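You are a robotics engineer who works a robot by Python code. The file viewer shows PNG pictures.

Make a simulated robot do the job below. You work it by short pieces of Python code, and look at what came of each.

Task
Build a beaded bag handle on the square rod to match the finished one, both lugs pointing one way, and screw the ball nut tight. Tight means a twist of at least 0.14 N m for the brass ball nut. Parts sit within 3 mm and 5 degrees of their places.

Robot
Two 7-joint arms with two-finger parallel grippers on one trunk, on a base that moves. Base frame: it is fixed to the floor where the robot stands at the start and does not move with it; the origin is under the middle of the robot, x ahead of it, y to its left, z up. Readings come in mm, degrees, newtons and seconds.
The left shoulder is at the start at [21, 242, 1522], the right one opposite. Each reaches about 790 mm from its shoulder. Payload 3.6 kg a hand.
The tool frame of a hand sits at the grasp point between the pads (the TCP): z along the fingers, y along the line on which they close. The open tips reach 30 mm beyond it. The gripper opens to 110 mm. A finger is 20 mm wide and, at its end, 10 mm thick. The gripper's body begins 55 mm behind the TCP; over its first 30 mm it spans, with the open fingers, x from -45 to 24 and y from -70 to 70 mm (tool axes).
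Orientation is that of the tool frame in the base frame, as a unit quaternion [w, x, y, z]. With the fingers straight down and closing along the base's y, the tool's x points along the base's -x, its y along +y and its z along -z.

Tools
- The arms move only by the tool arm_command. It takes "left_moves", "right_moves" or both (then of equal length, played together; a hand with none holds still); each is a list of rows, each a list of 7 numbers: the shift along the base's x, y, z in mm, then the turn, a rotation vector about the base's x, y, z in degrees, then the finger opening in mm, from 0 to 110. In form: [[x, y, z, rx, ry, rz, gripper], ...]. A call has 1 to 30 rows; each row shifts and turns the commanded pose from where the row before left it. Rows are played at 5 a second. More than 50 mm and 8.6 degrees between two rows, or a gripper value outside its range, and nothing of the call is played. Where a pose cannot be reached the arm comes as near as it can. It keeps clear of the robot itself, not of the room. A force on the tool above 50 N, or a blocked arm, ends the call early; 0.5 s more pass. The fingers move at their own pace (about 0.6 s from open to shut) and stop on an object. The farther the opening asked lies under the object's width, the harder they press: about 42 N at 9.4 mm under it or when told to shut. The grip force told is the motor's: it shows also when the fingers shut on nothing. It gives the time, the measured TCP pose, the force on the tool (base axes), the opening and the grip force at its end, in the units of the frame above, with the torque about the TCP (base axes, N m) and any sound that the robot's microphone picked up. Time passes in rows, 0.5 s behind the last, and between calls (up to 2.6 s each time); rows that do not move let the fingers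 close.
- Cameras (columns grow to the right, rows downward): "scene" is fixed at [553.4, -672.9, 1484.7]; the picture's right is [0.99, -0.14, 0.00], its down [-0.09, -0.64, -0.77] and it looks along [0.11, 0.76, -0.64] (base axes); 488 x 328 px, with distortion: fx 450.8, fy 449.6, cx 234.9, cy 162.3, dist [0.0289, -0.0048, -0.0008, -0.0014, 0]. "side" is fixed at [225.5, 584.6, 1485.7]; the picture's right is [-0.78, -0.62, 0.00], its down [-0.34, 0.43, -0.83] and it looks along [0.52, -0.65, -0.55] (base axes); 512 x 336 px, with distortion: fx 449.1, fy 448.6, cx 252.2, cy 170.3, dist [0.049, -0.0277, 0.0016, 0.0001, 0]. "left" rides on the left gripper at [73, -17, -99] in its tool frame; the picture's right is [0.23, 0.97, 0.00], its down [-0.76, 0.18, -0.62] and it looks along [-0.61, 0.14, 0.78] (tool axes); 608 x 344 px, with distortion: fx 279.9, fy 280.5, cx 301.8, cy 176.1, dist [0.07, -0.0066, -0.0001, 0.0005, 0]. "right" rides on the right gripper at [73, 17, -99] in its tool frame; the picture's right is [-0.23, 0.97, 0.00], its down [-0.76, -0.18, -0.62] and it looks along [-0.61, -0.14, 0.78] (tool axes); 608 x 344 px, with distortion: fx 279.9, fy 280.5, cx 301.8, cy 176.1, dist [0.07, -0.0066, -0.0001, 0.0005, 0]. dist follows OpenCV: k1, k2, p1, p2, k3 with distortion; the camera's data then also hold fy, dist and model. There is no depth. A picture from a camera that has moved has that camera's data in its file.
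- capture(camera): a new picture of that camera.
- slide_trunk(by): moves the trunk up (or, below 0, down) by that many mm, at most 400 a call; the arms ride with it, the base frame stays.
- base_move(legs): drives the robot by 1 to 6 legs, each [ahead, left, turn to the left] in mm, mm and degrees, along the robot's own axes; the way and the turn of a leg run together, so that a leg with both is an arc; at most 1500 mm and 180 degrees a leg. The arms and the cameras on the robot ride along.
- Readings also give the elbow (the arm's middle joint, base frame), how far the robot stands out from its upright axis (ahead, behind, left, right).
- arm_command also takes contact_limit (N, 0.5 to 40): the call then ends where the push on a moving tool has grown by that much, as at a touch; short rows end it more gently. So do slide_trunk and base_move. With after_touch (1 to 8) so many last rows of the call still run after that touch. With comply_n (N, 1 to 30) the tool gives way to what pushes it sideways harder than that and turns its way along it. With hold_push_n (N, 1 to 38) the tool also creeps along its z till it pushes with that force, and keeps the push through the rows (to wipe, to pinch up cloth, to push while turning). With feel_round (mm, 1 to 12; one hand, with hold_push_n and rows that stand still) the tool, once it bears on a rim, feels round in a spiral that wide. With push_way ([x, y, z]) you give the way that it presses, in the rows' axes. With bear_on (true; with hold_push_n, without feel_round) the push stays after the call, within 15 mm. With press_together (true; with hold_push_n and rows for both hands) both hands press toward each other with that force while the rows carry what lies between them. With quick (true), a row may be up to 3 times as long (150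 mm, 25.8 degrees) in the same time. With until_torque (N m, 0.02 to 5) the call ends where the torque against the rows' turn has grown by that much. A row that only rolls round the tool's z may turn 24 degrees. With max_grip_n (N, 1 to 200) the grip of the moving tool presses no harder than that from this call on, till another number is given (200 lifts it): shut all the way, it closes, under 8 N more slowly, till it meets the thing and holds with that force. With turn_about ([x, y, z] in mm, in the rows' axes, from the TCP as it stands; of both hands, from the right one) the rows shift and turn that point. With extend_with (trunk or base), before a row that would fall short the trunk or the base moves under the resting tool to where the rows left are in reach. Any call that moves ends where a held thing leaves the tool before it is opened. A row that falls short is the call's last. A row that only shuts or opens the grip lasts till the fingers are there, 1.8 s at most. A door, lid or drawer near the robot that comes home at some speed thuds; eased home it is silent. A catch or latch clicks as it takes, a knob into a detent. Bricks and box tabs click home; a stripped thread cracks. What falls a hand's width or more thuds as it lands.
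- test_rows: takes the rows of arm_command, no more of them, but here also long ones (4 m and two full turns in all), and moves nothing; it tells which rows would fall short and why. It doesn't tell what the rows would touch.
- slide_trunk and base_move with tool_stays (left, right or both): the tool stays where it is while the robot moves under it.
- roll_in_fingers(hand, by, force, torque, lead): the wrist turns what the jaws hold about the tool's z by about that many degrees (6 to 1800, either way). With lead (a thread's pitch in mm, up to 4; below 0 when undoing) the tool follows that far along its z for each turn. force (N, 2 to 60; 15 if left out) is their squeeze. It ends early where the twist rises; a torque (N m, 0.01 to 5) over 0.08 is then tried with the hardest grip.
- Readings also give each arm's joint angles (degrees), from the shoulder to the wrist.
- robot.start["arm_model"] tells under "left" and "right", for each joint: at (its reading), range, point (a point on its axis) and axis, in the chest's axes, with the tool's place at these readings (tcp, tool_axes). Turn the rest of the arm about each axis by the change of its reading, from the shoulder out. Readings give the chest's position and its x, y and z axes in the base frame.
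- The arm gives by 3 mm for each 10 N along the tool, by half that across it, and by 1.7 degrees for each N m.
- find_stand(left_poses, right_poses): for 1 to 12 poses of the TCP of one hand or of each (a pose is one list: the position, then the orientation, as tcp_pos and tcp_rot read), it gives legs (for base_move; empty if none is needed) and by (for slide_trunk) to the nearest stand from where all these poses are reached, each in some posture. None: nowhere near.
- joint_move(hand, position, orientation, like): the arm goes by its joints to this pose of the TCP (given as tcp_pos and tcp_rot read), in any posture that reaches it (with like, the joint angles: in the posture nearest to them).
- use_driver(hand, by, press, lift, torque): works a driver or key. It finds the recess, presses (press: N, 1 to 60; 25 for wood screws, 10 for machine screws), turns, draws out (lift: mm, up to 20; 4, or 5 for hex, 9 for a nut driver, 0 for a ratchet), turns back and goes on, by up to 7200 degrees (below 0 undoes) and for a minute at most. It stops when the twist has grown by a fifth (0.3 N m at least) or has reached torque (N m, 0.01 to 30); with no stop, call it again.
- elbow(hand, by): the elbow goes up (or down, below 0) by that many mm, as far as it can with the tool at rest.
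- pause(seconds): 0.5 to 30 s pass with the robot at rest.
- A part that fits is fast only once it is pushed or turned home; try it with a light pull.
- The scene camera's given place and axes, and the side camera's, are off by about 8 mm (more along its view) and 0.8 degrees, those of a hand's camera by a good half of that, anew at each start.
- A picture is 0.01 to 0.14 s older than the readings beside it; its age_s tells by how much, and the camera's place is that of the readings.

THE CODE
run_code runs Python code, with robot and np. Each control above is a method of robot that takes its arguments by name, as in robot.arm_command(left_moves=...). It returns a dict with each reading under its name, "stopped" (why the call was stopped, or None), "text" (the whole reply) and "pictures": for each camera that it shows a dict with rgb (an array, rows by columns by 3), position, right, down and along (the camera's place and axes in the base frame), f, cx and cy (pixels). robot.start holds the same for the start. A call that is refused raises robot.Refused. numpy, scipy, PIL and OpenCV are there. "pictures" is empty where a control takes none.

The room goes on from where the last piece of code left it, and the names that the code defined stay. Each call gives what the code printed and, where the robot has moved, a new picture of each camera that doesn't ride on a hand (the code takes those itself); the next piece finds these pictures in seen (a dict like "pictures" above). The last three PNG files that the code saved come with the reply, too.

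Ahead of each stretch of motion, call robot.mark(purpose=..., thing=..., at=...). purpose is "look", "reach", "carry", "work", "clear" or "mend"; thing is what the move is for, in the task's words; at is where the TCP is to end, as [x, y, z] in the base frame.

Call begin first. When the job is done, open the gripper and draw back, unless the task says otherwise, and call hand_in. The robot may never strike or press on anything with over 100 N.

Request:
begin()

```text
The code runs in /workdir/runs/start0.
clock: 0.0
left_tcp_pos: [389.3, 131.5, 1066.3]
left_tcp_rot: [-0.001, 0.0, 1.0, 0.0]
left_force: [0.1, 0.4, 0.4]
left_moment: [0.0, -0.04, 0.0]
left_grip_width: 110.0
left_gripper_force: 0.0
left_joint angles: [11.7, -6.2, -13.4, 89.7, 42.4, -128.0, 59.4]
left_elbow: [111.4, 200.6, 1224.2]
right_tcp_pos: [374.1, -173.2, 1058.6]
right_tcp_rot: [0.0, -0.001, 1.0, 0.0]
right_force: [-0.8, -0.6, -0.6]
right_moment: [0.0, 0.01, 0.01]
right_grip_width: 109.9
right_gripper_force: 0.0
right_joint angles: [48.9, 35.9, -84.9, 94.5, -151.2, 87.9, -143.6]
right_elbow: [227.2, -399.3, 1342.4]
trunk travel left (down, up): [-635.0, 128.0]
robot x, y, heading: [-0.2, 1.0, -0.0]
stands out: [448.0, 323.0, 301.0, 469.0]
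chest position: [1.6, -0.4, 1522.6]
chest axes: [[1.0, 0.0, -0.0042], [0.0, 1.0, 0.0001], [0.0042, -0.0001, 1.0]]
at 0 s; pictures: scene, side
```

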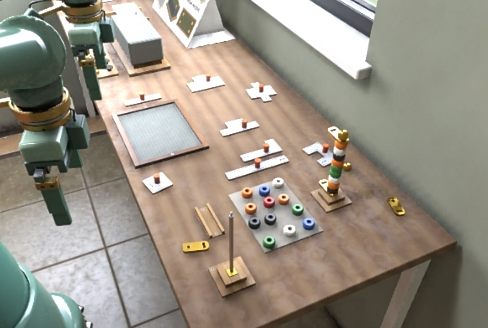

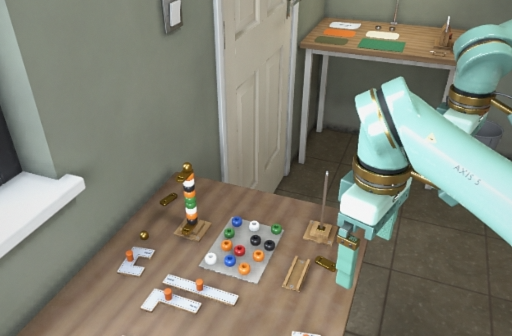

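```python
import cv2, os
from PIL import Image
print(robot.start.keys())
print(robot.start['text'] if 'text' in robot.start else '')
P={}
for c in ['scene','side','left','right']:
    r=robot.capture(camera=c)
    P[c]=r['pictures'][c]
    print(c,{k:(v if k!='rgb' else v.shape) for k,v in P[c].items()})
def save(name,img,box=None,s=3):
    if box: img=img[box[1]:box[3],box[0]:box[2]]
    Image.fromarray(img).resize((img.shape[1]*s,img.shape[0]*s),Image.LANCZOS).save(name)
save('a.png',P['scene']['rgb'],(150,100,430,320),5)
save('b.png',P['side']['rgb'],(100,140,380,320),5)
im=np.vstack([P['left']['rgb'],P['right']['rgb']]); save('c.png',im,None,2)
```

```text
dict_keys(['stopped', 'text', 'clock', 'left_tcp_pos', 'left_tcp_rot', 'left_force', 'left_moment', 'left_grip_width', 'left_gripper_force', 'left_joint angles', 'left_elbow', 'right_tcp_pos', 'right_tcp_rot', 'right_force', 'right_moment', 'right_grip_width', 'right_gripper_force', 'right_joint angles', 'right_elbow', 'trunk travel left (down, up)', 'robot x, y, heading', 'stands out', 'chest position', 'chest axes', 'pictures', 'arm_model'])
clock: 0.0
left_tcp_pos: [389.3, 131.5, 1066.3]
left_tcp_rot: [-0.001, 0.0, 1.0, 0.0]
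left_force: [0.1, 0.4, 0.4]
left_moment: [0.0, -0.04, 0.0]
left_grip_width: 110.0
left_gripper_force: 0.0
left_joint angles: [11.7, -6.2, -13.4, 89.7, 42.4, -128.0, 59.4]
left_elbow: [111.4, 200.6, 1224.2]
right_tcp_pos: [374.1, -173.2, 1058.6]
right_tcp_rot: [0.0, -0.001, 1.0, 0.0]
right_force: [-0.8, -0.6, -0.6]
right_moment: [0.0, 0.01, 0.01]
right_grip_width: 109.9
right_gripper_force: 0.0
right_joint angles: [48.9, 35.9, -84.9, 94.5, -151.2, 87.9, -143.6]
right_elbow: [227.2, -399.3, 1342.4]
trunk travel left (down, up): [-635.0, 128.0]
robot x, y, heading: [-0.2, 1.0, -0.0]
stands out: [448.0, 323.0, 301.0, 469.0]
chest position: [1.6, -0.4, 1522.6]
chest axes: [[1.0, 0.0, -0.0042], [0.0, 1.0, 0.0001], [0.0042, -0.0001, 1.0]]
scene {'position': array([ 553.4, -672.9, 1484.7]), 'right': array([ 0.9903, -0.1391,  0.    ]), 'down': array([-0.0894, -0.6363, -0.7662]), 'along': array([ 0.1066,  0.7588, -0.6426]), 'f': 450.8, 'cx': 234.9, 'cy': 162.3, 'fy': 449.6, 'dist': array([ 0.0289, -0.0048, -0.0008, -0.0014,  0.    ]), 'model': 'radial', 'age_s': 0.08, 'rgb': (328, 488, 3)}
side {'position': array([ 225.5,  584.6, 1485.7]), 'right': array([-0.7818, -0.6235,  0.    ]), 'down': array([-0.3442,  0.4316, -0.8338]), 'along': array([ 0.5199, -0.6519, -0.552 ]), 'f': 449.1, 'cx': 252.2, 'cy': 170.3, 'fy': 448.6, 'dist': array([ 0.049 , -0.0277,  0.0016,  0.0001,  0.    ]), 'model': 'radial', 'age_s': 0.102, 'rgb': (336, 512, 3)}
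left {'position': array([ 317.6,  114.9, 1166.3]), 'right': array([-2.266e-01,  9.740e-01,  8.000e-04]), 'down': array([0.762 , 0.1768, 0.6231]), 'along': array([ 0.6067,  0.1418, -0.7822]), 'f': 279.9, 'cx': 301.8, 'cy': 176.1, 'fy': 280.5, 'dist': array([ 0.07  , -0.0066, -0.0001,  0.0005,  0.    ]), 'model': 'radial', 'age_s': 0.097, 'rgb': (344, 608, 3)}
right {'position': array([ 301.5, -155. , 1157.6]), 'right': array([2.280e-01, 9.736e-01, 1.000e-04]), 'down': array([ 0.761 , -0.1783,  0.6236]), 'along': array([ 0.6073, -0.1422, -0.7817]), 'f': 279.9, 'cx': 301.8, 'cy': 176.1, 'fy': 280.5, 'dist': array([ 0.07  , -0.0066, -0.0001,  0.0005,  0.    ]), 'model': 'radial', 'age_s': 0.092, 'rgb': (344, 608, 3)}
at 0 s; pictures: a.png, b.png, c.png
```

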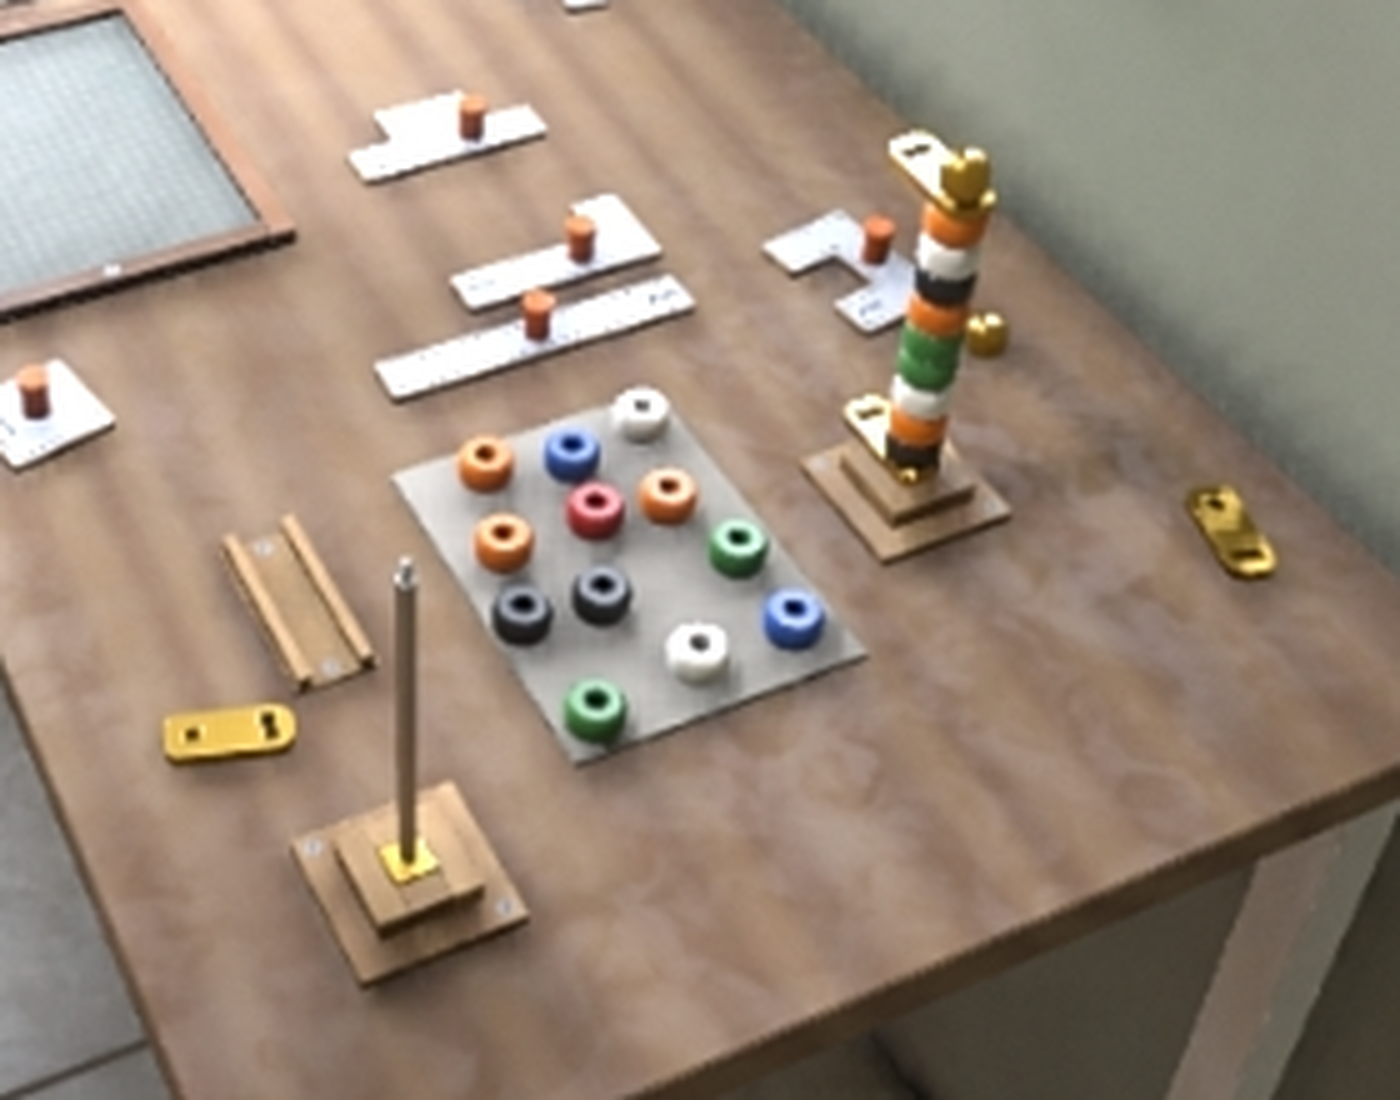

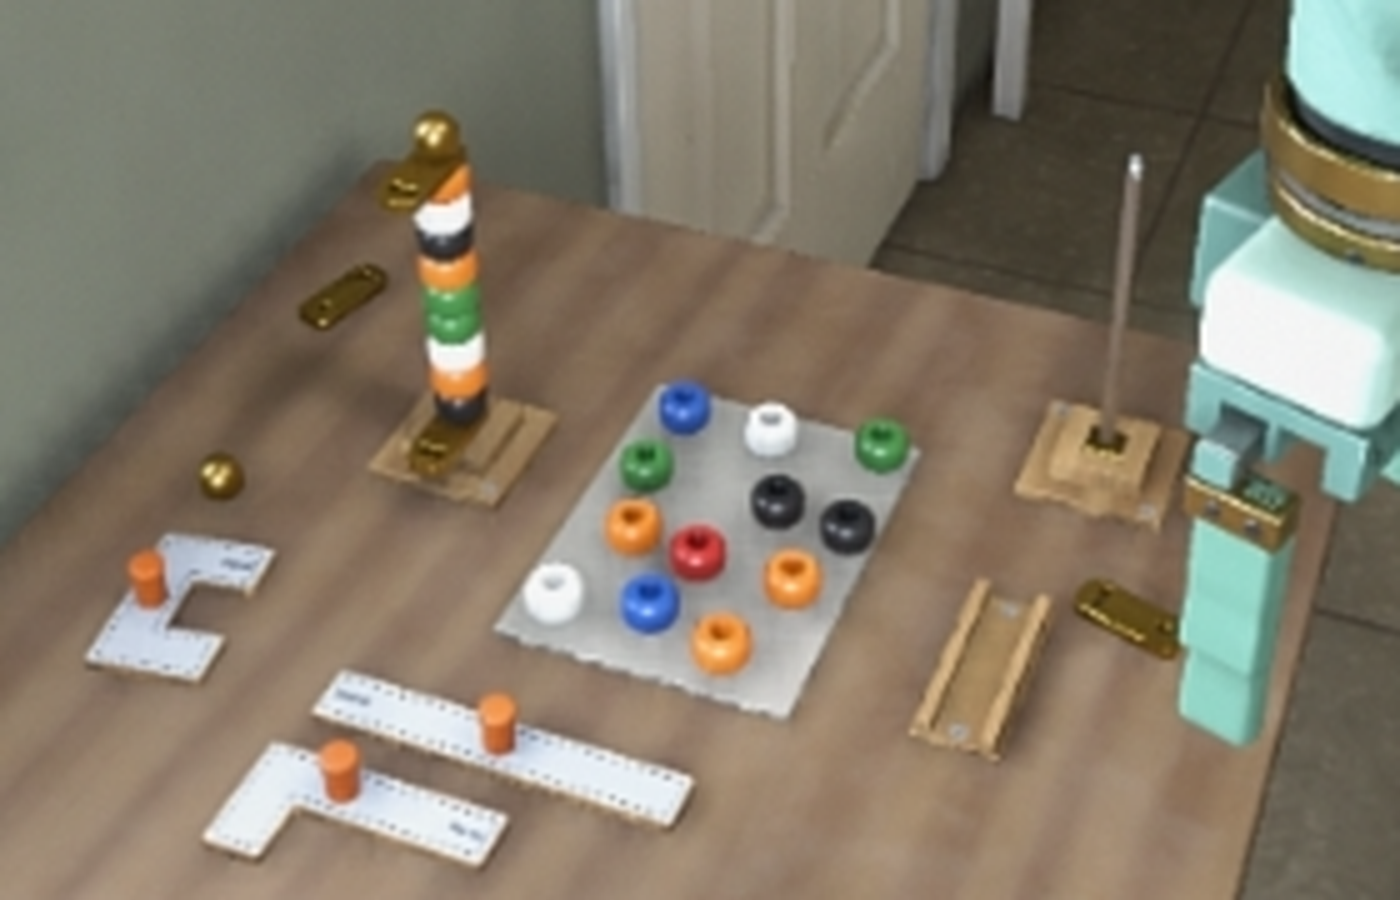

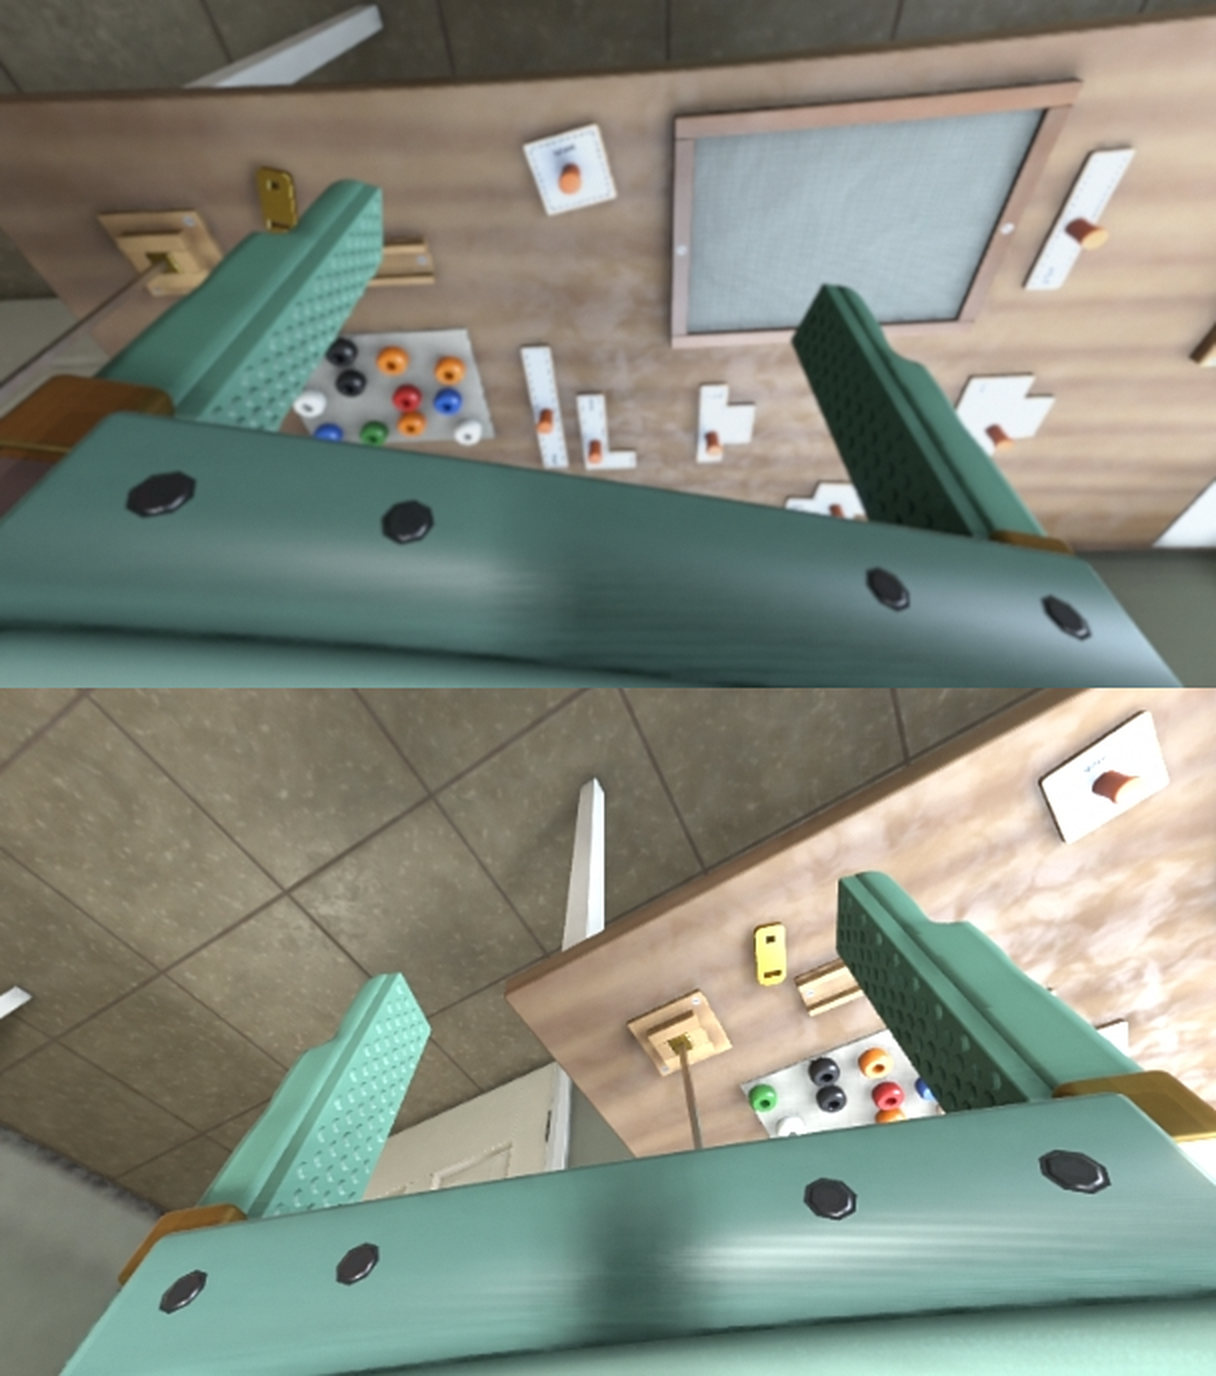

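```python
def avg(c,n=6):
    ps=[robot.capture(camera=c)['pictures'][c] for i in range(n)]
    p=dict(ps[-1]); p['rgb']=np.mean([q['rgb'].astype(float) for q in ps],0).round().astype(np.uint8); return p
for c in ['scene','side','left','right']: P[c]=avg(c)
P0=dict(P)
def crop(img,box,s):
    img=img[box[1]:box[3],box[0]:box[2]]
    return np.array(Image.fromarray(img).resize((img.shape[1]*s,img.shape[0]*s),Image.BICUBIC))
Image.fromarray(np.hstack([crop(P['scene']['rgb'],(305,120,365,215),11),crop(P['side']['rgb'],(160,155,220,250),11)])).save('a.png')
Image.fromarray(np.hstack([crop(P['scene']['rgb'],(175,200,265,300),9),crop(P['side']['rgb'],(275,165,365,265),9)])).save('b.png')
Image.fromarray(np.vstack([crop(P['right']['rgb'],(300,105,480,235),7)])).save('c.png')
```

```text
at 0 s; pictures: a.png, b.png, c.png
```

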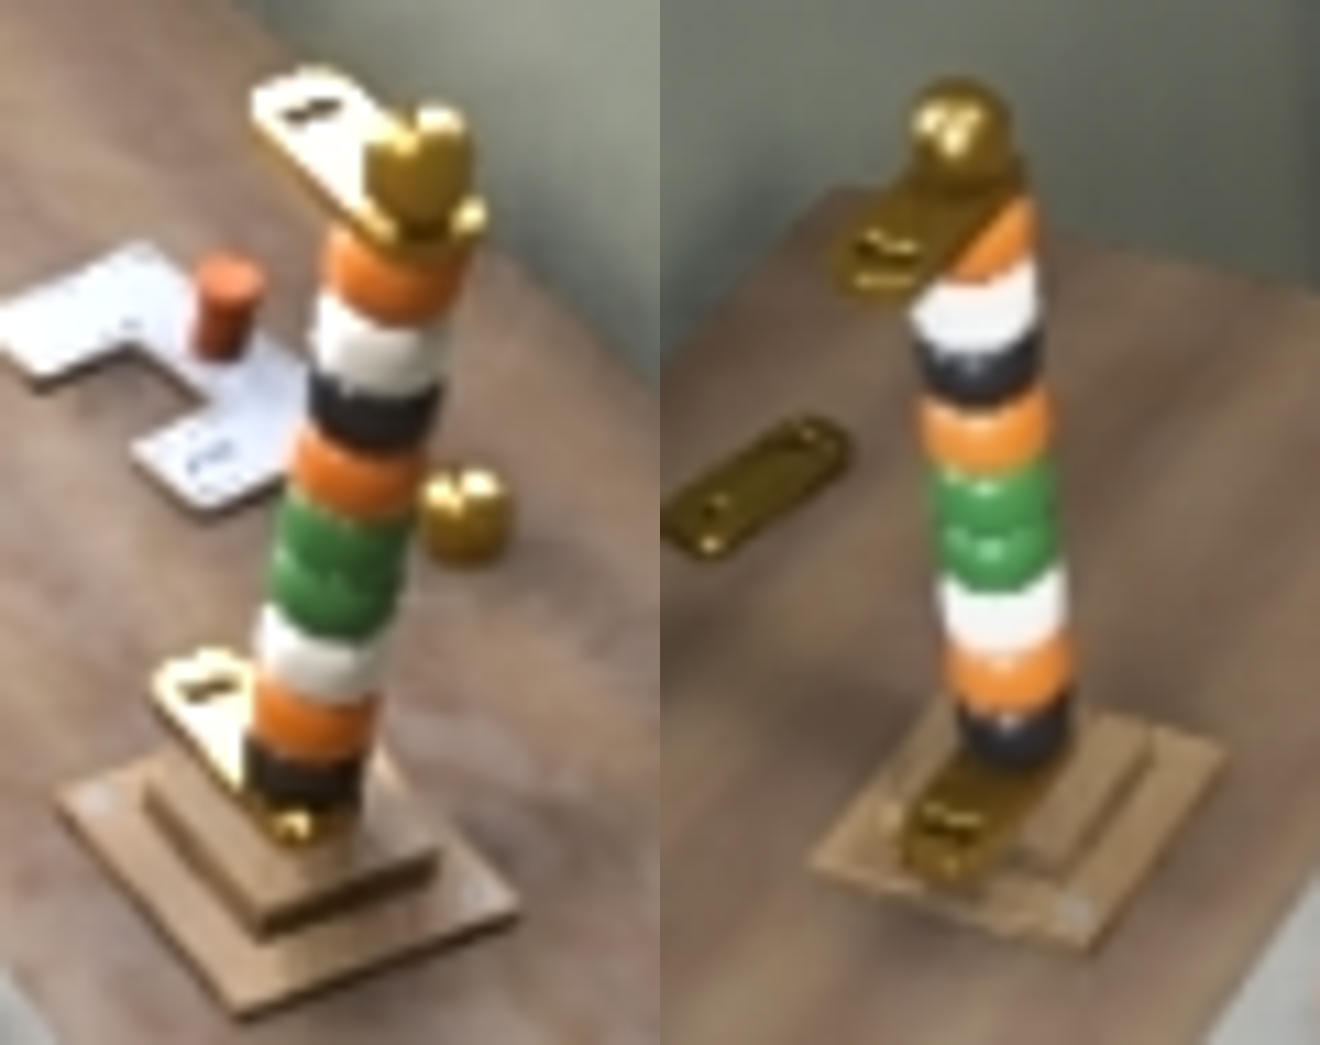

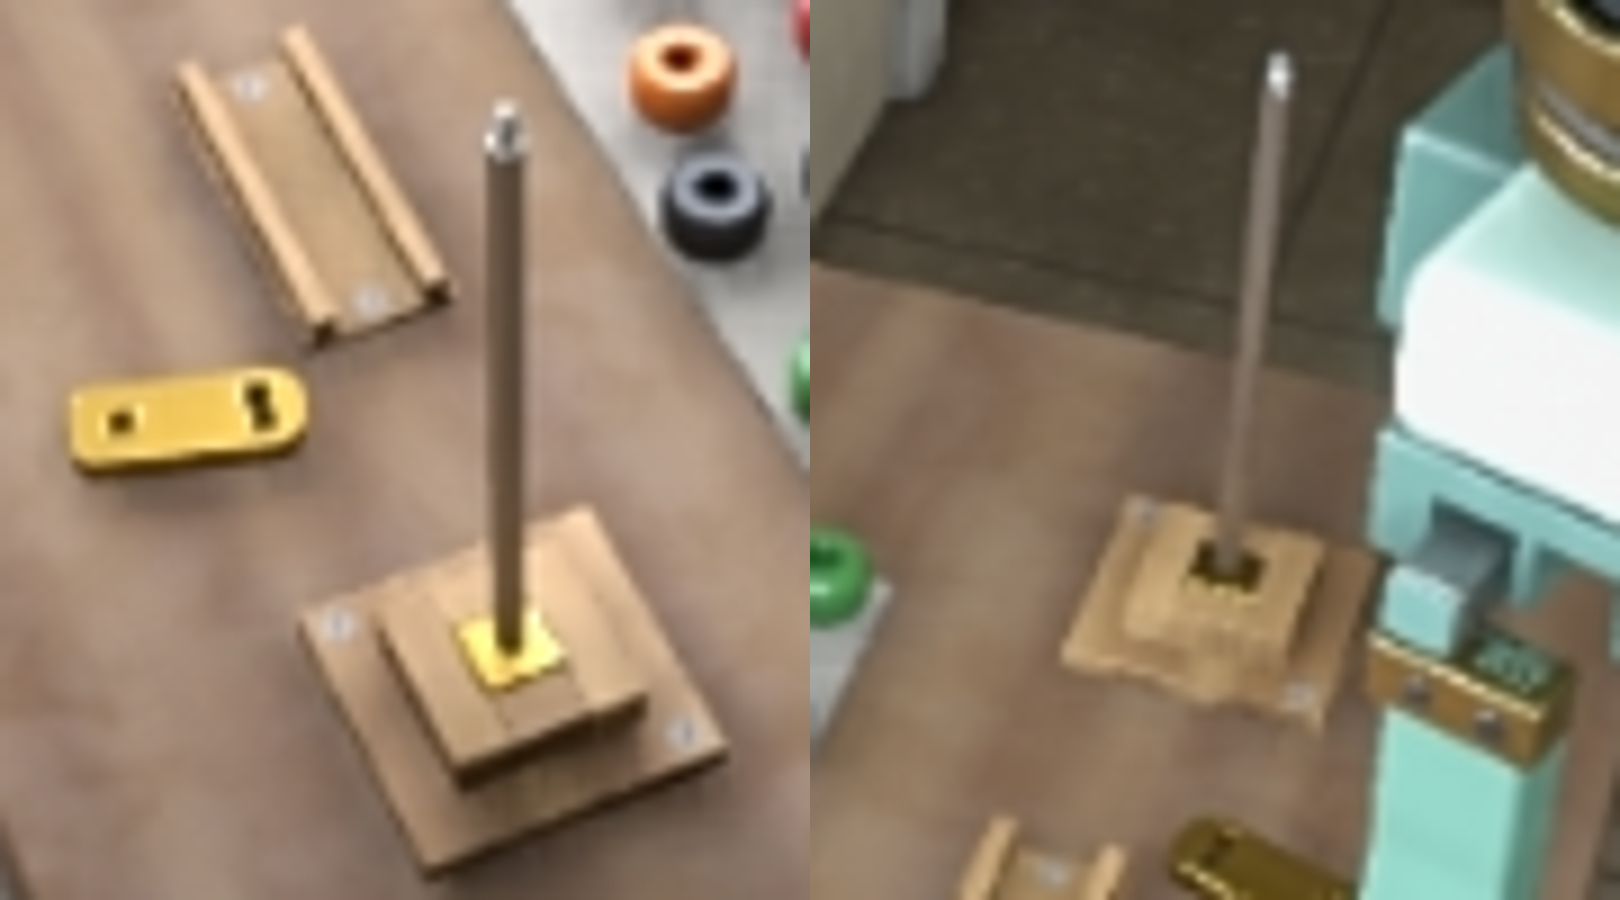

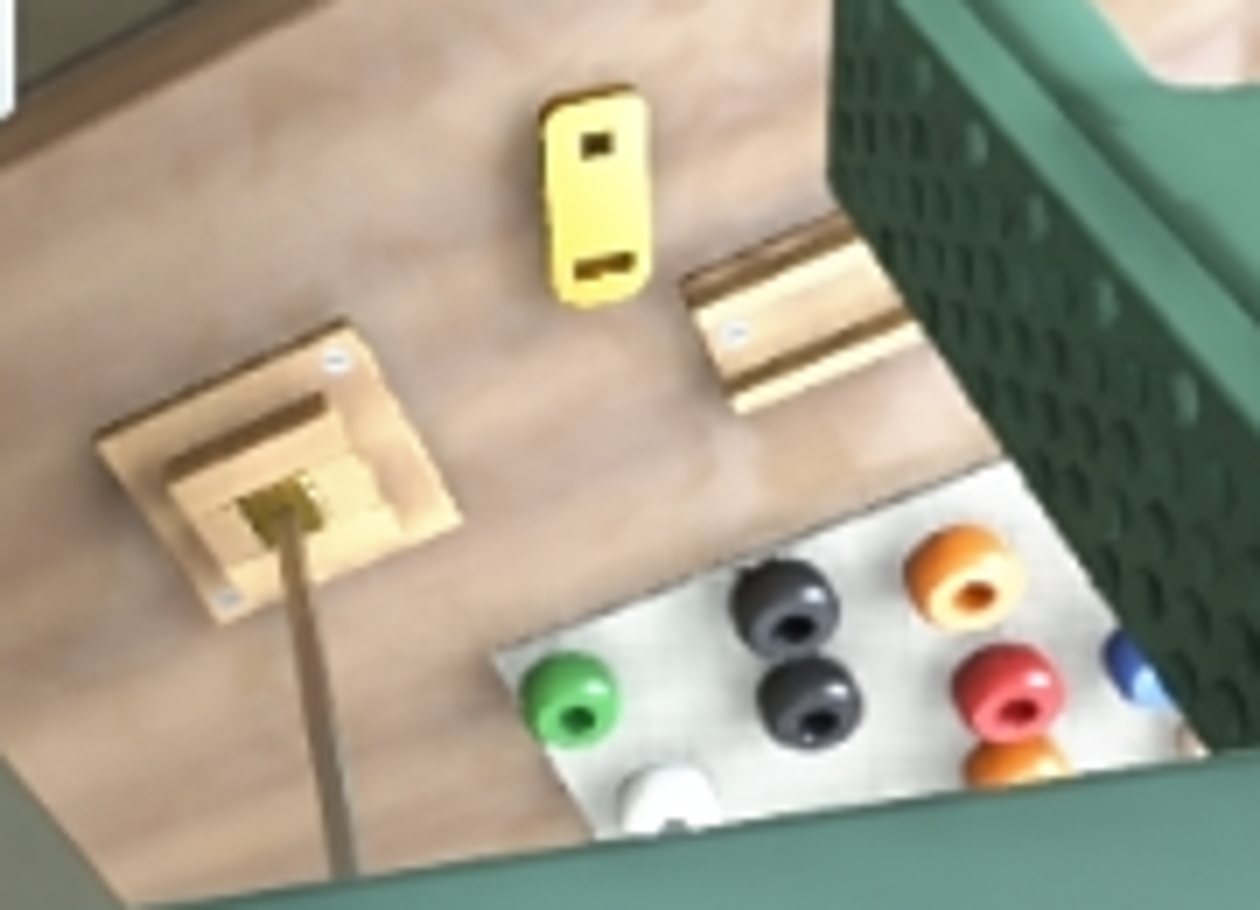

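```python
from PIL import ImageDraw
def grid(img,box,s,step=10,marks=None):
    a=Image.fromarray(crop(img,box,s)); d=ImageDraw.Draw(a)
    for x in range((box[0]//step+1)*step,box[2],step):
        X=(x-box[0]+.5)*s; d.line([(X,0),(X,8)],fill=(255,255,0)); d.text((X+2,8),str(x),fill=(255,255,0))
    for y in range((box[1]//step+1)*step,box[3],step):
        Y=(y-box[1]+.5)*s; d.line([(0,Y),(8,Y)],fill=(255,255,0)); d.text((10,Y-4),str(y),fill=(255,255,0))
    if marks is not None:
        for m in marks:
            X=(m[0]-box[0]+.5)*s;Y=(m[1]-box[1]+.5)*s
            d.line([(X-4,Y),(X+4,Y)],fill=(255,0,255)); d.line([(X,Y-4),(X,Y+4)],fill=(255,0,255))
    return np.array(a)
def sv(n,*ims):
    h=max(i.shape[0] for i in ims)
    Image.fromarray(np.hstack([np.pad(i,((0,h-i.shape[0]),(0,0),(0,0))) for i in ims])).save(n)
sv('a.png',grid(P['scene']['rgb'],(220,170,330,260),10))
sv('b.png',grid(P['side']['rgb'],(190,205,320,300),10))
sv('c.png',grid(P['left']['rgb'],(40,80,260,230),6))
```

```text
at 0 s; pictures: a.png, b.png, c.png
```

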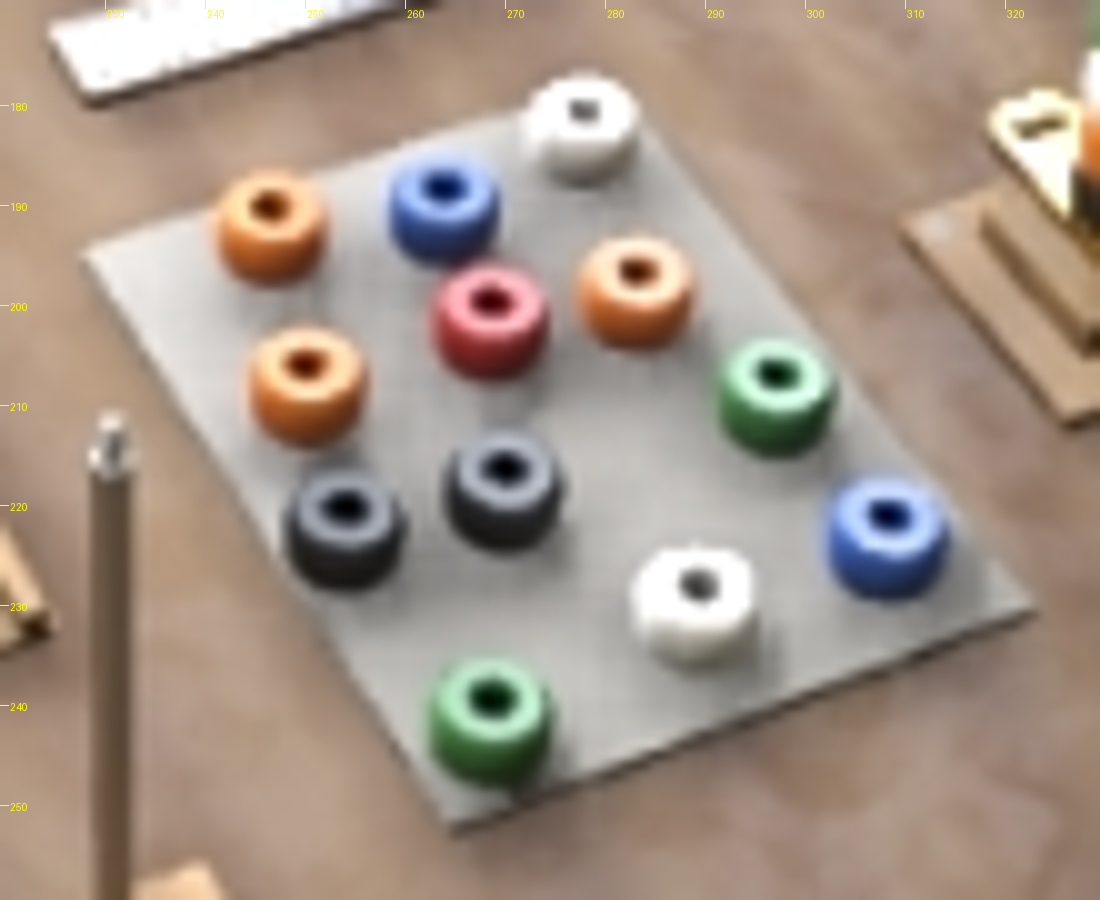

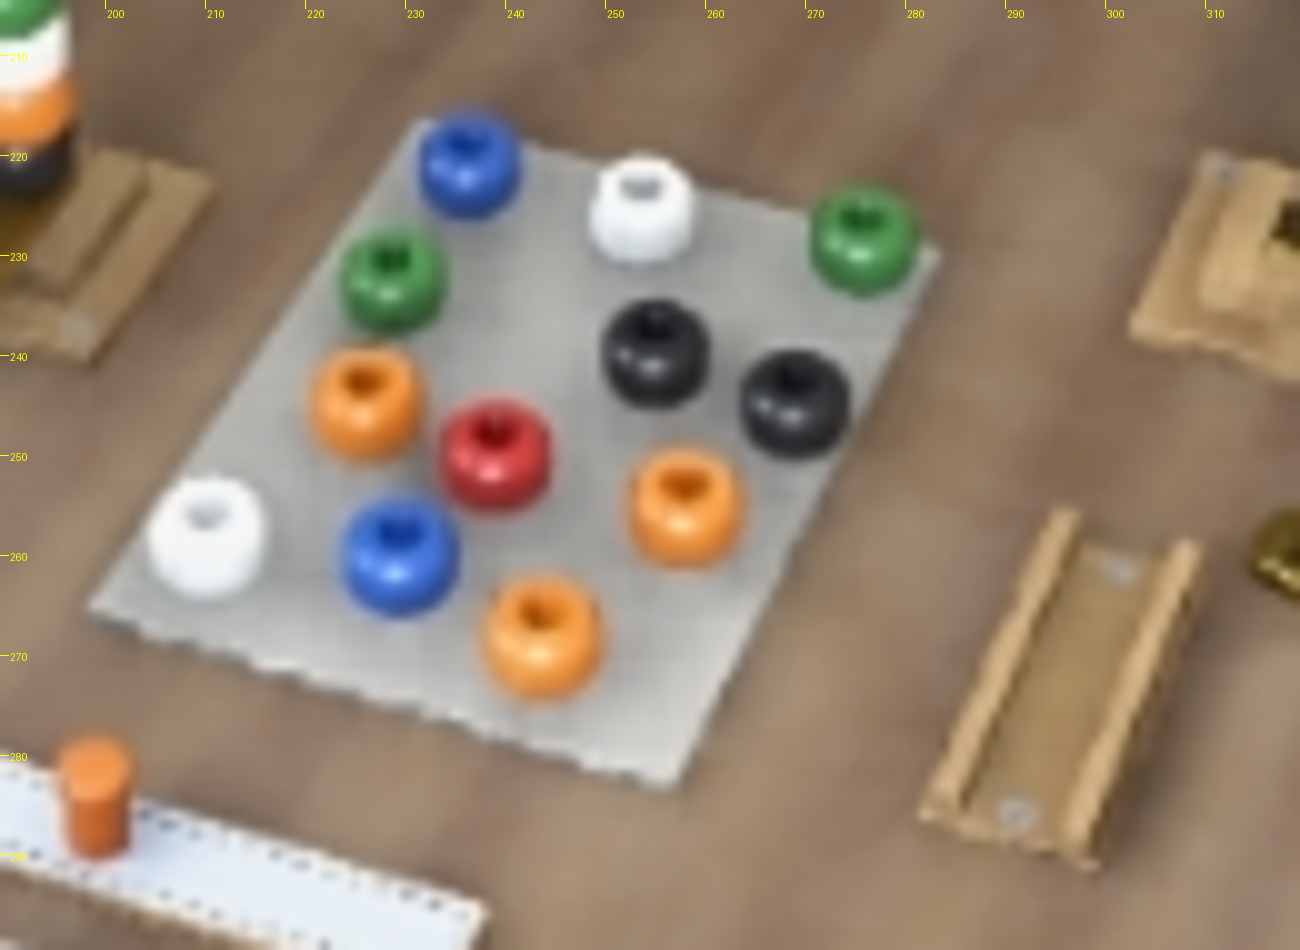

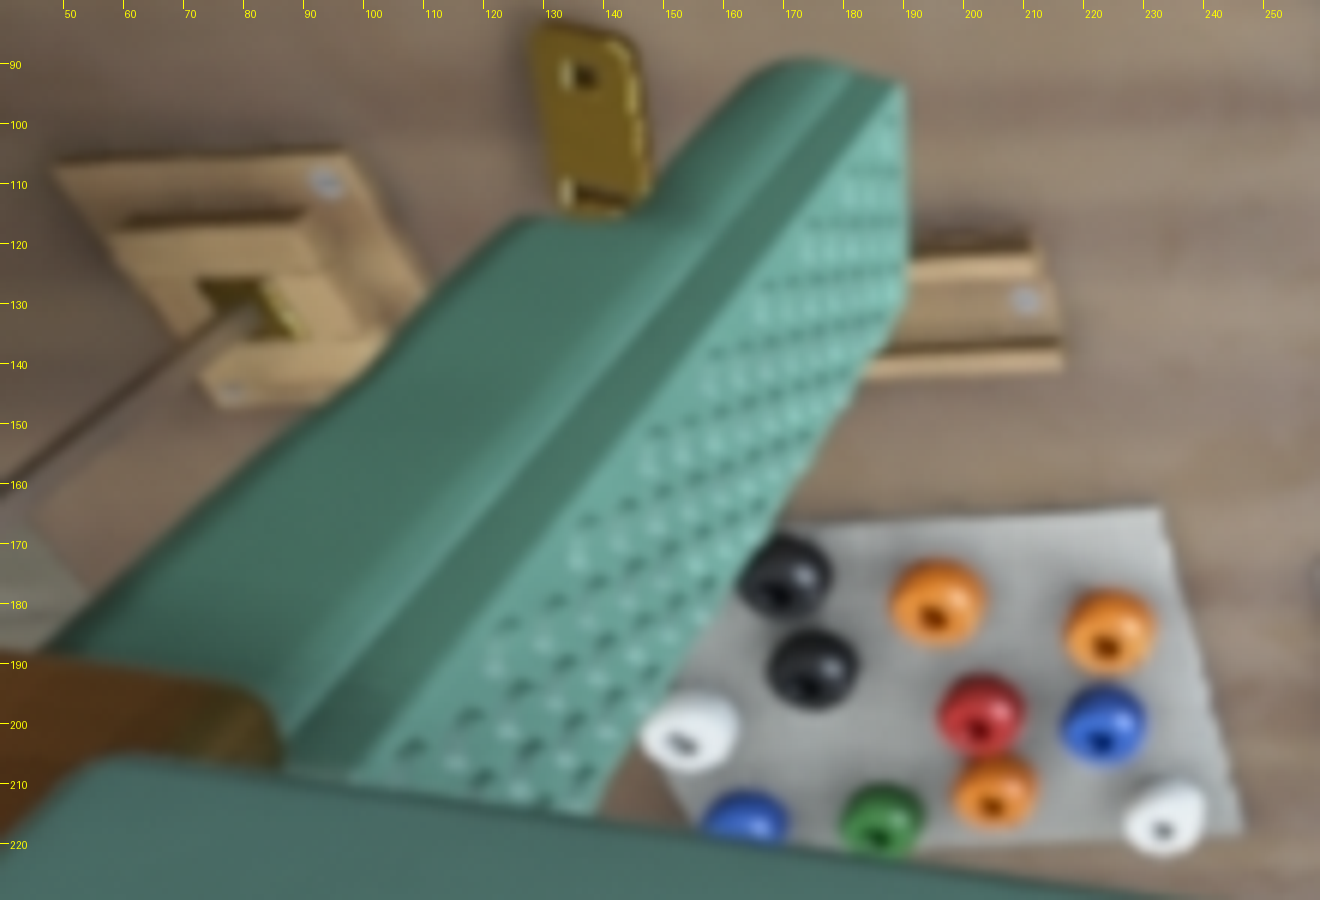

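```python
from scipy.spatial.transform import Rotation as Rot
from scipy.optimize import least_squares
def Rc(p): 
    M=np.array([p['right'],p['down'],p['along']]); u,s,vt=np.linalg.svd(M); return u@vt
def proj(p,X):
    X=np.atleast_2d(X).astype(float); c=(X-p['position'])@Rc(p).T
    x=c[:,0]/c[:,2]; y=c[:,1]/c[:,2]; k1,k2,p1,p2,k3=p['dist']; r=x*x+y*y
    d=1+k1*r+k2*r*r+k3*r**3
    xd=x*d+2*p1*x*y+p2*(r+2*x*x); yd=y*d+p1*(r+2*y*y)+2*p2*x*y
    return np.squeeze(np.c_[p['f']*xd+p['cx'],p['fy']*yd+p['cy']])
def ray(p,uv):
    K=np.array([[p['f'],0,p['cx']],[0,p['fy'],p['cy']],[0,0,1]])
    n=cv2.undistortPointsIter(np.array(uv,float).reshape(-1,1,2),K,np.array(p['dist'],float),None,None,(3,50,1e-9)).reshape(-1,2)
    d=np.c_[n,np.ones(len(n))]@Rc(p); return np.squeeze(d/np.linalg.norm(d,axis=1)[:,None])
def onz(p,uv,z):
    d=np.atleast_2d(ray(p,uv)); return np.squeeze(p['position']+d*((z-p['position'][2])/d[:,2])[:,None])
def tri(obs):
    A=np.zeros((3,3));b=np.zeros(3)
    for p,uv in obs:
        d=ray(p,uv);M=np.eye(3)-np.outer(d,d);A+=M;b+=M@p['position']
    return np.linalg.solve(A,b)
def px(box,s,X,Y): return (box[0]+X/s-.5,box[1]+Y/s-.5)
S=lambda X,Y:px((220,170),10,X,Y); D=lambda X,Y:px((190,205),10,X,Y); L=lambda X,Y:px((40,80),6,X,Y); R=lambda X,Y:px((300,105),7,X,Y)
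S2=lambda X,Y:px((175,200),9,X,Y); D2=lambda X,Y:px((275,165),9,X-810,Y)
S3=lambda X,Y:px((305,120),11,X,Y); D3=lambda X,Y:px((160,155),11,X-660,Y)
O={
'o1':dict(scene=S(270,207),side=D(541,615),left=L(1107,647)),
'b1':dict(scene=S(444,188),side=D(400,533),left=L(1102,740)),
'w1':dict(scene=S(584,111),side=D(207,515),left=L(1164,830)),
'o2':dict(scene=S(636,271),side=D(365,381),left=L(993,805)),
'r':dict(scene=S(491,301),side=D(496,433),left=L(980,729),right=R(1019,711)),
'o3':dict(scene=S(306,365),side=D(685,486),left=L(934,618),right=R(973,596)),
'g1':dict(scene=S(776,374),side=D(392,260),left=L(878,836)),
'k2':dict(scene=S(506,468),side=D(655,330),left=L(809,686),right=R(818,721)),
'k1':dict(scene=S(346,508),side=D(795,380),left=L(779,595),right=R(793,627)),
'b2':dict(scene=S(887,516),side=D(467,145)),
'w2':dict(scene=S(699,585),side=D(642,187),left=L(682,743)),
'g2':dict(scene=S(492,700),side=D(863,219),right=R(576,717)),
'matA':dict(scene=S(84,254),side=D(675,788),left=L(1160,508)),
'matB':dict(scene=S(452,826),side=D(941,252),right=R(492,655)),
'matC':dict(scene=S(1040,607),side=D(420,120)),
'matD':dict(side=D(88,605),left=L(1245,832)),
'scr1':dict(scene=S2(339,626),side=D2(1300,695),left=L(326,182),right=R(336,360)),
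'scr2':dict(scene=S2(682,733),side=D2(1143,513),left=L(232,394),right=R(229,599)),
'scr3':dict(scene=S2(248,86),side=D(1017,813),left=L(1025,299)),
'scr4':dict(scene=S2(369,301),side=D(1120,570),right=R(735,332)),
'tip':dict(scene=S2(506,108),side=D2(1280,58)),
'lug1h':dict(scene=S2(122,421),left=L(583,77),right=R(597,144)),
'lug1s':dict(scene=S2(260,406),right=R(604,266)),
'mscr':dict(scene=S3(98,804),side=D3(1075,912)),
'mnut':dict(scene=S3(420,163),side=D3(960,130)),
'nut':dict(scene=S3(467,517),side=px((100,140),5,221,476)),
'mslotT':dict(scene=S3(312,108),side=D3(888,255)),
'mslotB':dict(scene=S3(208,690),side=D3(947,820)),
}
for k,o in O.items():
    X=tri([(P[c],uv) for c,uv in o.items()])
    print(k,X.round(1),{c:(proj(P[c],X)-uv).round(1).tolist() for c,uv in o.items()})
```

```text
o1 [677.1  53.8 779.6] {'scene': [-2.1, 1.6], 'side': [-1.7, -1.0], 'left': [0.2, 1.0]}
b1 [717.1  54.3 779.6] {'scene': [-2.1, 1.6], 'side': [-1.7, -0.9], 'left': [-0.0, 1.0]}
w1 [754.6  76.3 779. ] {'scene': [-2.0, 1.5], 'side': [-1.7, -0.9], 'left': [-0.2, 0.8]}
o2 [754.9  22.  779.4] {'scene': [-1.9, 1.7], 'side': [-1.3, -0.9], 'left': [0.2, 1.1]}
r [720.8  17.1 780.5] {'scene': [-2.0, 1.4], 'side': [-1.7, -1.2], 'left': [-0.1, 1.4], 'right': [-0.3, -1.0]}
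o3 [677.2   3.6 780.3] {'scene': [-2.1, 1.4], 'side': [-1.7, -1.2], 'left': [0.1, 1.3], 'right': [-0.2, -0.9]}
g1 [777.8 -13.8 779.4] {'scene': [-2.0, 1.8], 'side': [-1.2, -1.0], 'left': [0.4, 1.0]}
k2 [714.  -32.8 780.2] {'scene': [-2.2, 1.6], 'side': [-1.5, -1.2], 'left': [0.2, 1.6], 'right': [-0.2, -0.9]}
k1 [678.4 -39.3 780.3] {'scene': [-2.2, 1.6], 'side': [-1.5, -1.2], 'left': [0.3, 1.5], 'right': [-0.2, -0.7]}
b2 [791.5 -56.5 780.2] {'scene': [-1.8, 1.2], 'side': [-1.5, -1.1]}
w2 [747.1 -71.1 779.9] {'scene': [-2.1, 1.9], 'side': [-1.1, -0.9], 'left': [0.5, 1.3]}
g2 [699.5 -94.2 780.8] {'scene': [-1.9, 1.2], 'side': [-1.6, -1.2], 'right': [0.1, -0.3]}
matA [634.8  62.5 762.3] {'scene': [-2.5, 1.5], 'side': [-2.2, -1.0], 'left': [-0.2, 1.1]}
matB [ 688.5 -111.9  764.3] {'scene': [-2.0, 1.4], 'side': [-1.6, -1.2], 'right': [0.3, -0.1]}
matC [821.4 -72.  763.6] {'scene': [-2.1, 1.5], 'side': [-1.7, -1.3]}
matD [761.8 102.4 765.4] {'side': [-0.0, -0.2], 'left': [0.1, -0.2]}
scr1 [ 578.5 -141.2  767.3] {'scene': [-2.9, 1.8], 'side': [-1.2, -1.2], 'left': [1.7, 2.6], 'right': [-0.1, -0.8]}
scr2 [ 648.5 -178.   767.6] {'scene': [-1.9, 1.6], 'side': [-0.8, -1.1], 'left': [1.2, 1.2], 'right': [0.2, -0.5]}
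scr3 [572.5  23.8 764.3] {'scene': [-2.6, 1.7], 'side': [-1.6, -0.9], 'left': [0.6, 1.9]}
scr4 [595.7 -48.2 764.8] {'scene': [-2.2, 1.2], 'side': [-2.1, -1.2], 'right': [0.1, -0.0]}
tip [ 614.5 -159.   941.3] {'scene': [-2.5, 1.4], 'side': [-1.9, -1.0]}
lug1h [536.7 -78.1 766.7] {'scene': [-2.4, 1.6], 'left': [1.7, 3.8], 'right': [-0.1, 0.3]}
lug1s [571.5 -76.  765.5] {'scene': [-0.6, 0.9], 'right': [1.0, 0.9]}
mscr [831.3  39.7 766.1] {'scene': [-1.6, 1.2], 'side': [-1.5, -1.2]}
mnut [866.3  19.4 942.9] {'scene': [-1.5, 1.4], 'side': [-1.3, -1.3]}
nut [935.4 113.7 769.3] {'scene': [-1.5, 1.3], 'side': [-1.5, -1.4]}
mslotT [856.6  50.5 933.6] {'scene': [-1.7, 1.6], 'side': [-1.5, -1.6]}
mslotB [856.2  50.7 785.7] {'scene': [-1.3, 1.1], 'side': [-1.3, -1.1]}
at 0 s; pictures: none, as the robot has not moved
```

```python
def adj(p,x):
    q=dict(p); M=Rc(p)@Rot.from_rotvec(np.radians(x[3:6])).as_matrix().T
    q['position']=np.array(p['position'])+x[:3]; q['right'],q['down'],q['along']=M; return q
cams=['scene','side','left','right']; keys=list(O)
X0=np.array([tri([(P0[c],uv) for c,uv in O[k].items()]) for k in keys])
sig={'scene':(5,.5),'side':(5,.5),'left':(2.7,.3),'right':(2.7,.3)}
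def res(x):
    Q={c:adj(P0[c],x[6*i:6*i+6]) for i,c in enumerate(cams)}; X=x[24:].reshape(-1,3); r=[]
    for k,p in zip(keys,X):
        for c,uv in O[k].items(): r+=list((proj(Q[c],p)-uv)/.3)
    for i,c in enumerate(cams): r+=list(x[6*i:6*i+3]/sig[c][0])+list(x[6*i+3:6*i+6]/sig[c][1])
    return np.array(r)
s=least_squares(res,np.r_[np.zeros(24),X0.ravel()],loss='soft_l1')
print(s.x[:24].reshape(4,6).round(2), np.sqrt(np.mean(s.fun**2)))
Q={c:adj(P0[c],s.x[6*i:6*i+6]) for i,c in enumerate(cams)}
W=dict(zip(keys,s.x[24:].reshape(-1,3)))
for k in W: print(k,W[k].round(1))
import pprint; pprint.pprint(robot.start['arm_model'])
sv('a.png',grid(P['scene']['rgb'],(380,190,415,222),16,5),grid(P['side']['rgb'],(152,185,187,212),16,5))
sv('b.png',grid(P['scene']['rgb'],(0,0,130,230),4,20),grid(P['side']['rgb'],(320,70,460,300),4,20))
```

```text
[[-3.7  -0.61  0.67  0.07  0.21  0.32]
 [ 3.58 -0.15  1.91 -0.08  0.09 -0.09]
 [ 1.27 -0.11 -1.21 -0.   -0.21  0.03]
 [-1.25  0.34  0.39 -0.01  0.07  0.31]] 0.45236956962213254
o1 [671.8  54.5 785.4]
b1 [711.4  55.1 785.4]
w1 [748.4  77.  784.9]
o2 [748.9  23.2 785. ]
r [715.1  18.2 785.3]
o3 [672.    4.6 785. ]
g1 [771.8 -12.3 784.9]
k2 [708.6 -31.3 784.8]
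k1 [673.3 -37.9 784.9]
b2 [785.3 -55.3 784.6]
w2 [741.7 -69.3 785. ]
g2 [693.9 -92.9 784.8]
matA [630.   63.1 768.2]
matB [ 682.9 -110.6  768.4]
matC [815.2 -70.6 768.1]
matD [761.1 102.4 769.5]
scr1 [ 574.8 -139.6  771.6]
scr2 [ 644.8 -176.   771.4]
scr3 [568.3  24.3 769.8]
scr4 [590.4 -47.7 769.1]
tip [ 610.1 -158.2  944.7]
lug1h [531.7 -77.3 771.1]
lug1s [563.2 -77.1 771.4]
mscr [824.3  40.8 770.9]
mnut [859.6  21.6 946.5]
nut [927.2 114.8 774.4]
mslotT [849.8  52.5 937.4]
mslotB [849.   51.8 790.4]
{'left': {'at': [11.67, -6.22, -13.4, 89.66, 42.4, -128.04, 59.42],
          'axis': [[0.0, -1.0, 0.0001],
                   [0.9793, 0.0, 0.2026],
                   [-0.2014, 0.1084, 0.9735],
                   [-0.2482, -0.9671, 0.0563],
                   [-0.9487, 0.2309, -0.2159],
                   [-0.7476, -0.4404, 0.4972],
                   [-0.0042, 0.0002, 1.0]],
          'point': [[19.5, 173.8, 0.2],
                    [19.5, 241.8, 0.2],
                    [38.3, 231.7, -90.9],
                    [109.9, 201.3, -297.0],
                    [203.1, 176.9, -305.6],
                    [388.9, 131.7, -263.3],
                    [389.1, 131.6, -318.3]],
          'range': [[-66.0, 170.0],
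                    [-23.0, 147.0],
                    [-147.0, 147.0],
                    [2.0, 144.0],
                    [-164.0, 164.0],
                    [-164.0, 164.0],
                    [-172.0, 172.0]],
          'slides': [False, False, False, False, False, False, False],
          'tcp': [389.7, 131.6, -453.3],
          'tool_axes': [[-1.0, 0.0001, -0.0041],
                        [0.0001, 1.0, -0.0002],
                        [0.0042, -0.0002, -1.0]]},
 'right': {'at': [48.92, 35.95, -84.95, 94.46, -151.24, 87.94, -143.58],
           'axis': [[0.0, -1.0, 0.0001],
                    [-0.6568, -0.0001, -0.7541],
                    [0.6104, -0.5871, -0.5317],
                    [0.6153, -0.0712, 0.7851],
                    [0.4498, 0.8496, -0.2754],
                    [-0.5118, 0.6967, -0.5026],
                    [0.0043, -0.0003, -1.0]],
           'point': [[19.5, -173.6, 0.3],
                     [19.5, -241.6, 0.3],
                     [76.6, -296.5, -49.5],
                     [224.5, -401.3, -174.9],
                     [284.8, -338.2, -216.4],
                     [372.9, -171.8, -270.4],
                     [373.1, -171.8, -325.4]],
           'range': [[-66.0, 170.0],
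                     [-23.0, 147.0],
                     [-147.0, 147.0],
                     [2.0, 144.0],
                     [-164.0, 164.0],
                     [-164.0, 164.0],
                     [-172.0, 172.0]],
           'slides': [False, False, False, False, False, False, False],
           'tcp': [373.7, -171.9, -460.4],
           'tool_axes': [[-1.0, 0.0001, -0.0043],
                         [0.0001, 1.0, -0.0003],
                         [0.0043, -0.0003, -1.0]]}}
at 0 s; pictures: a.png, b.png
```

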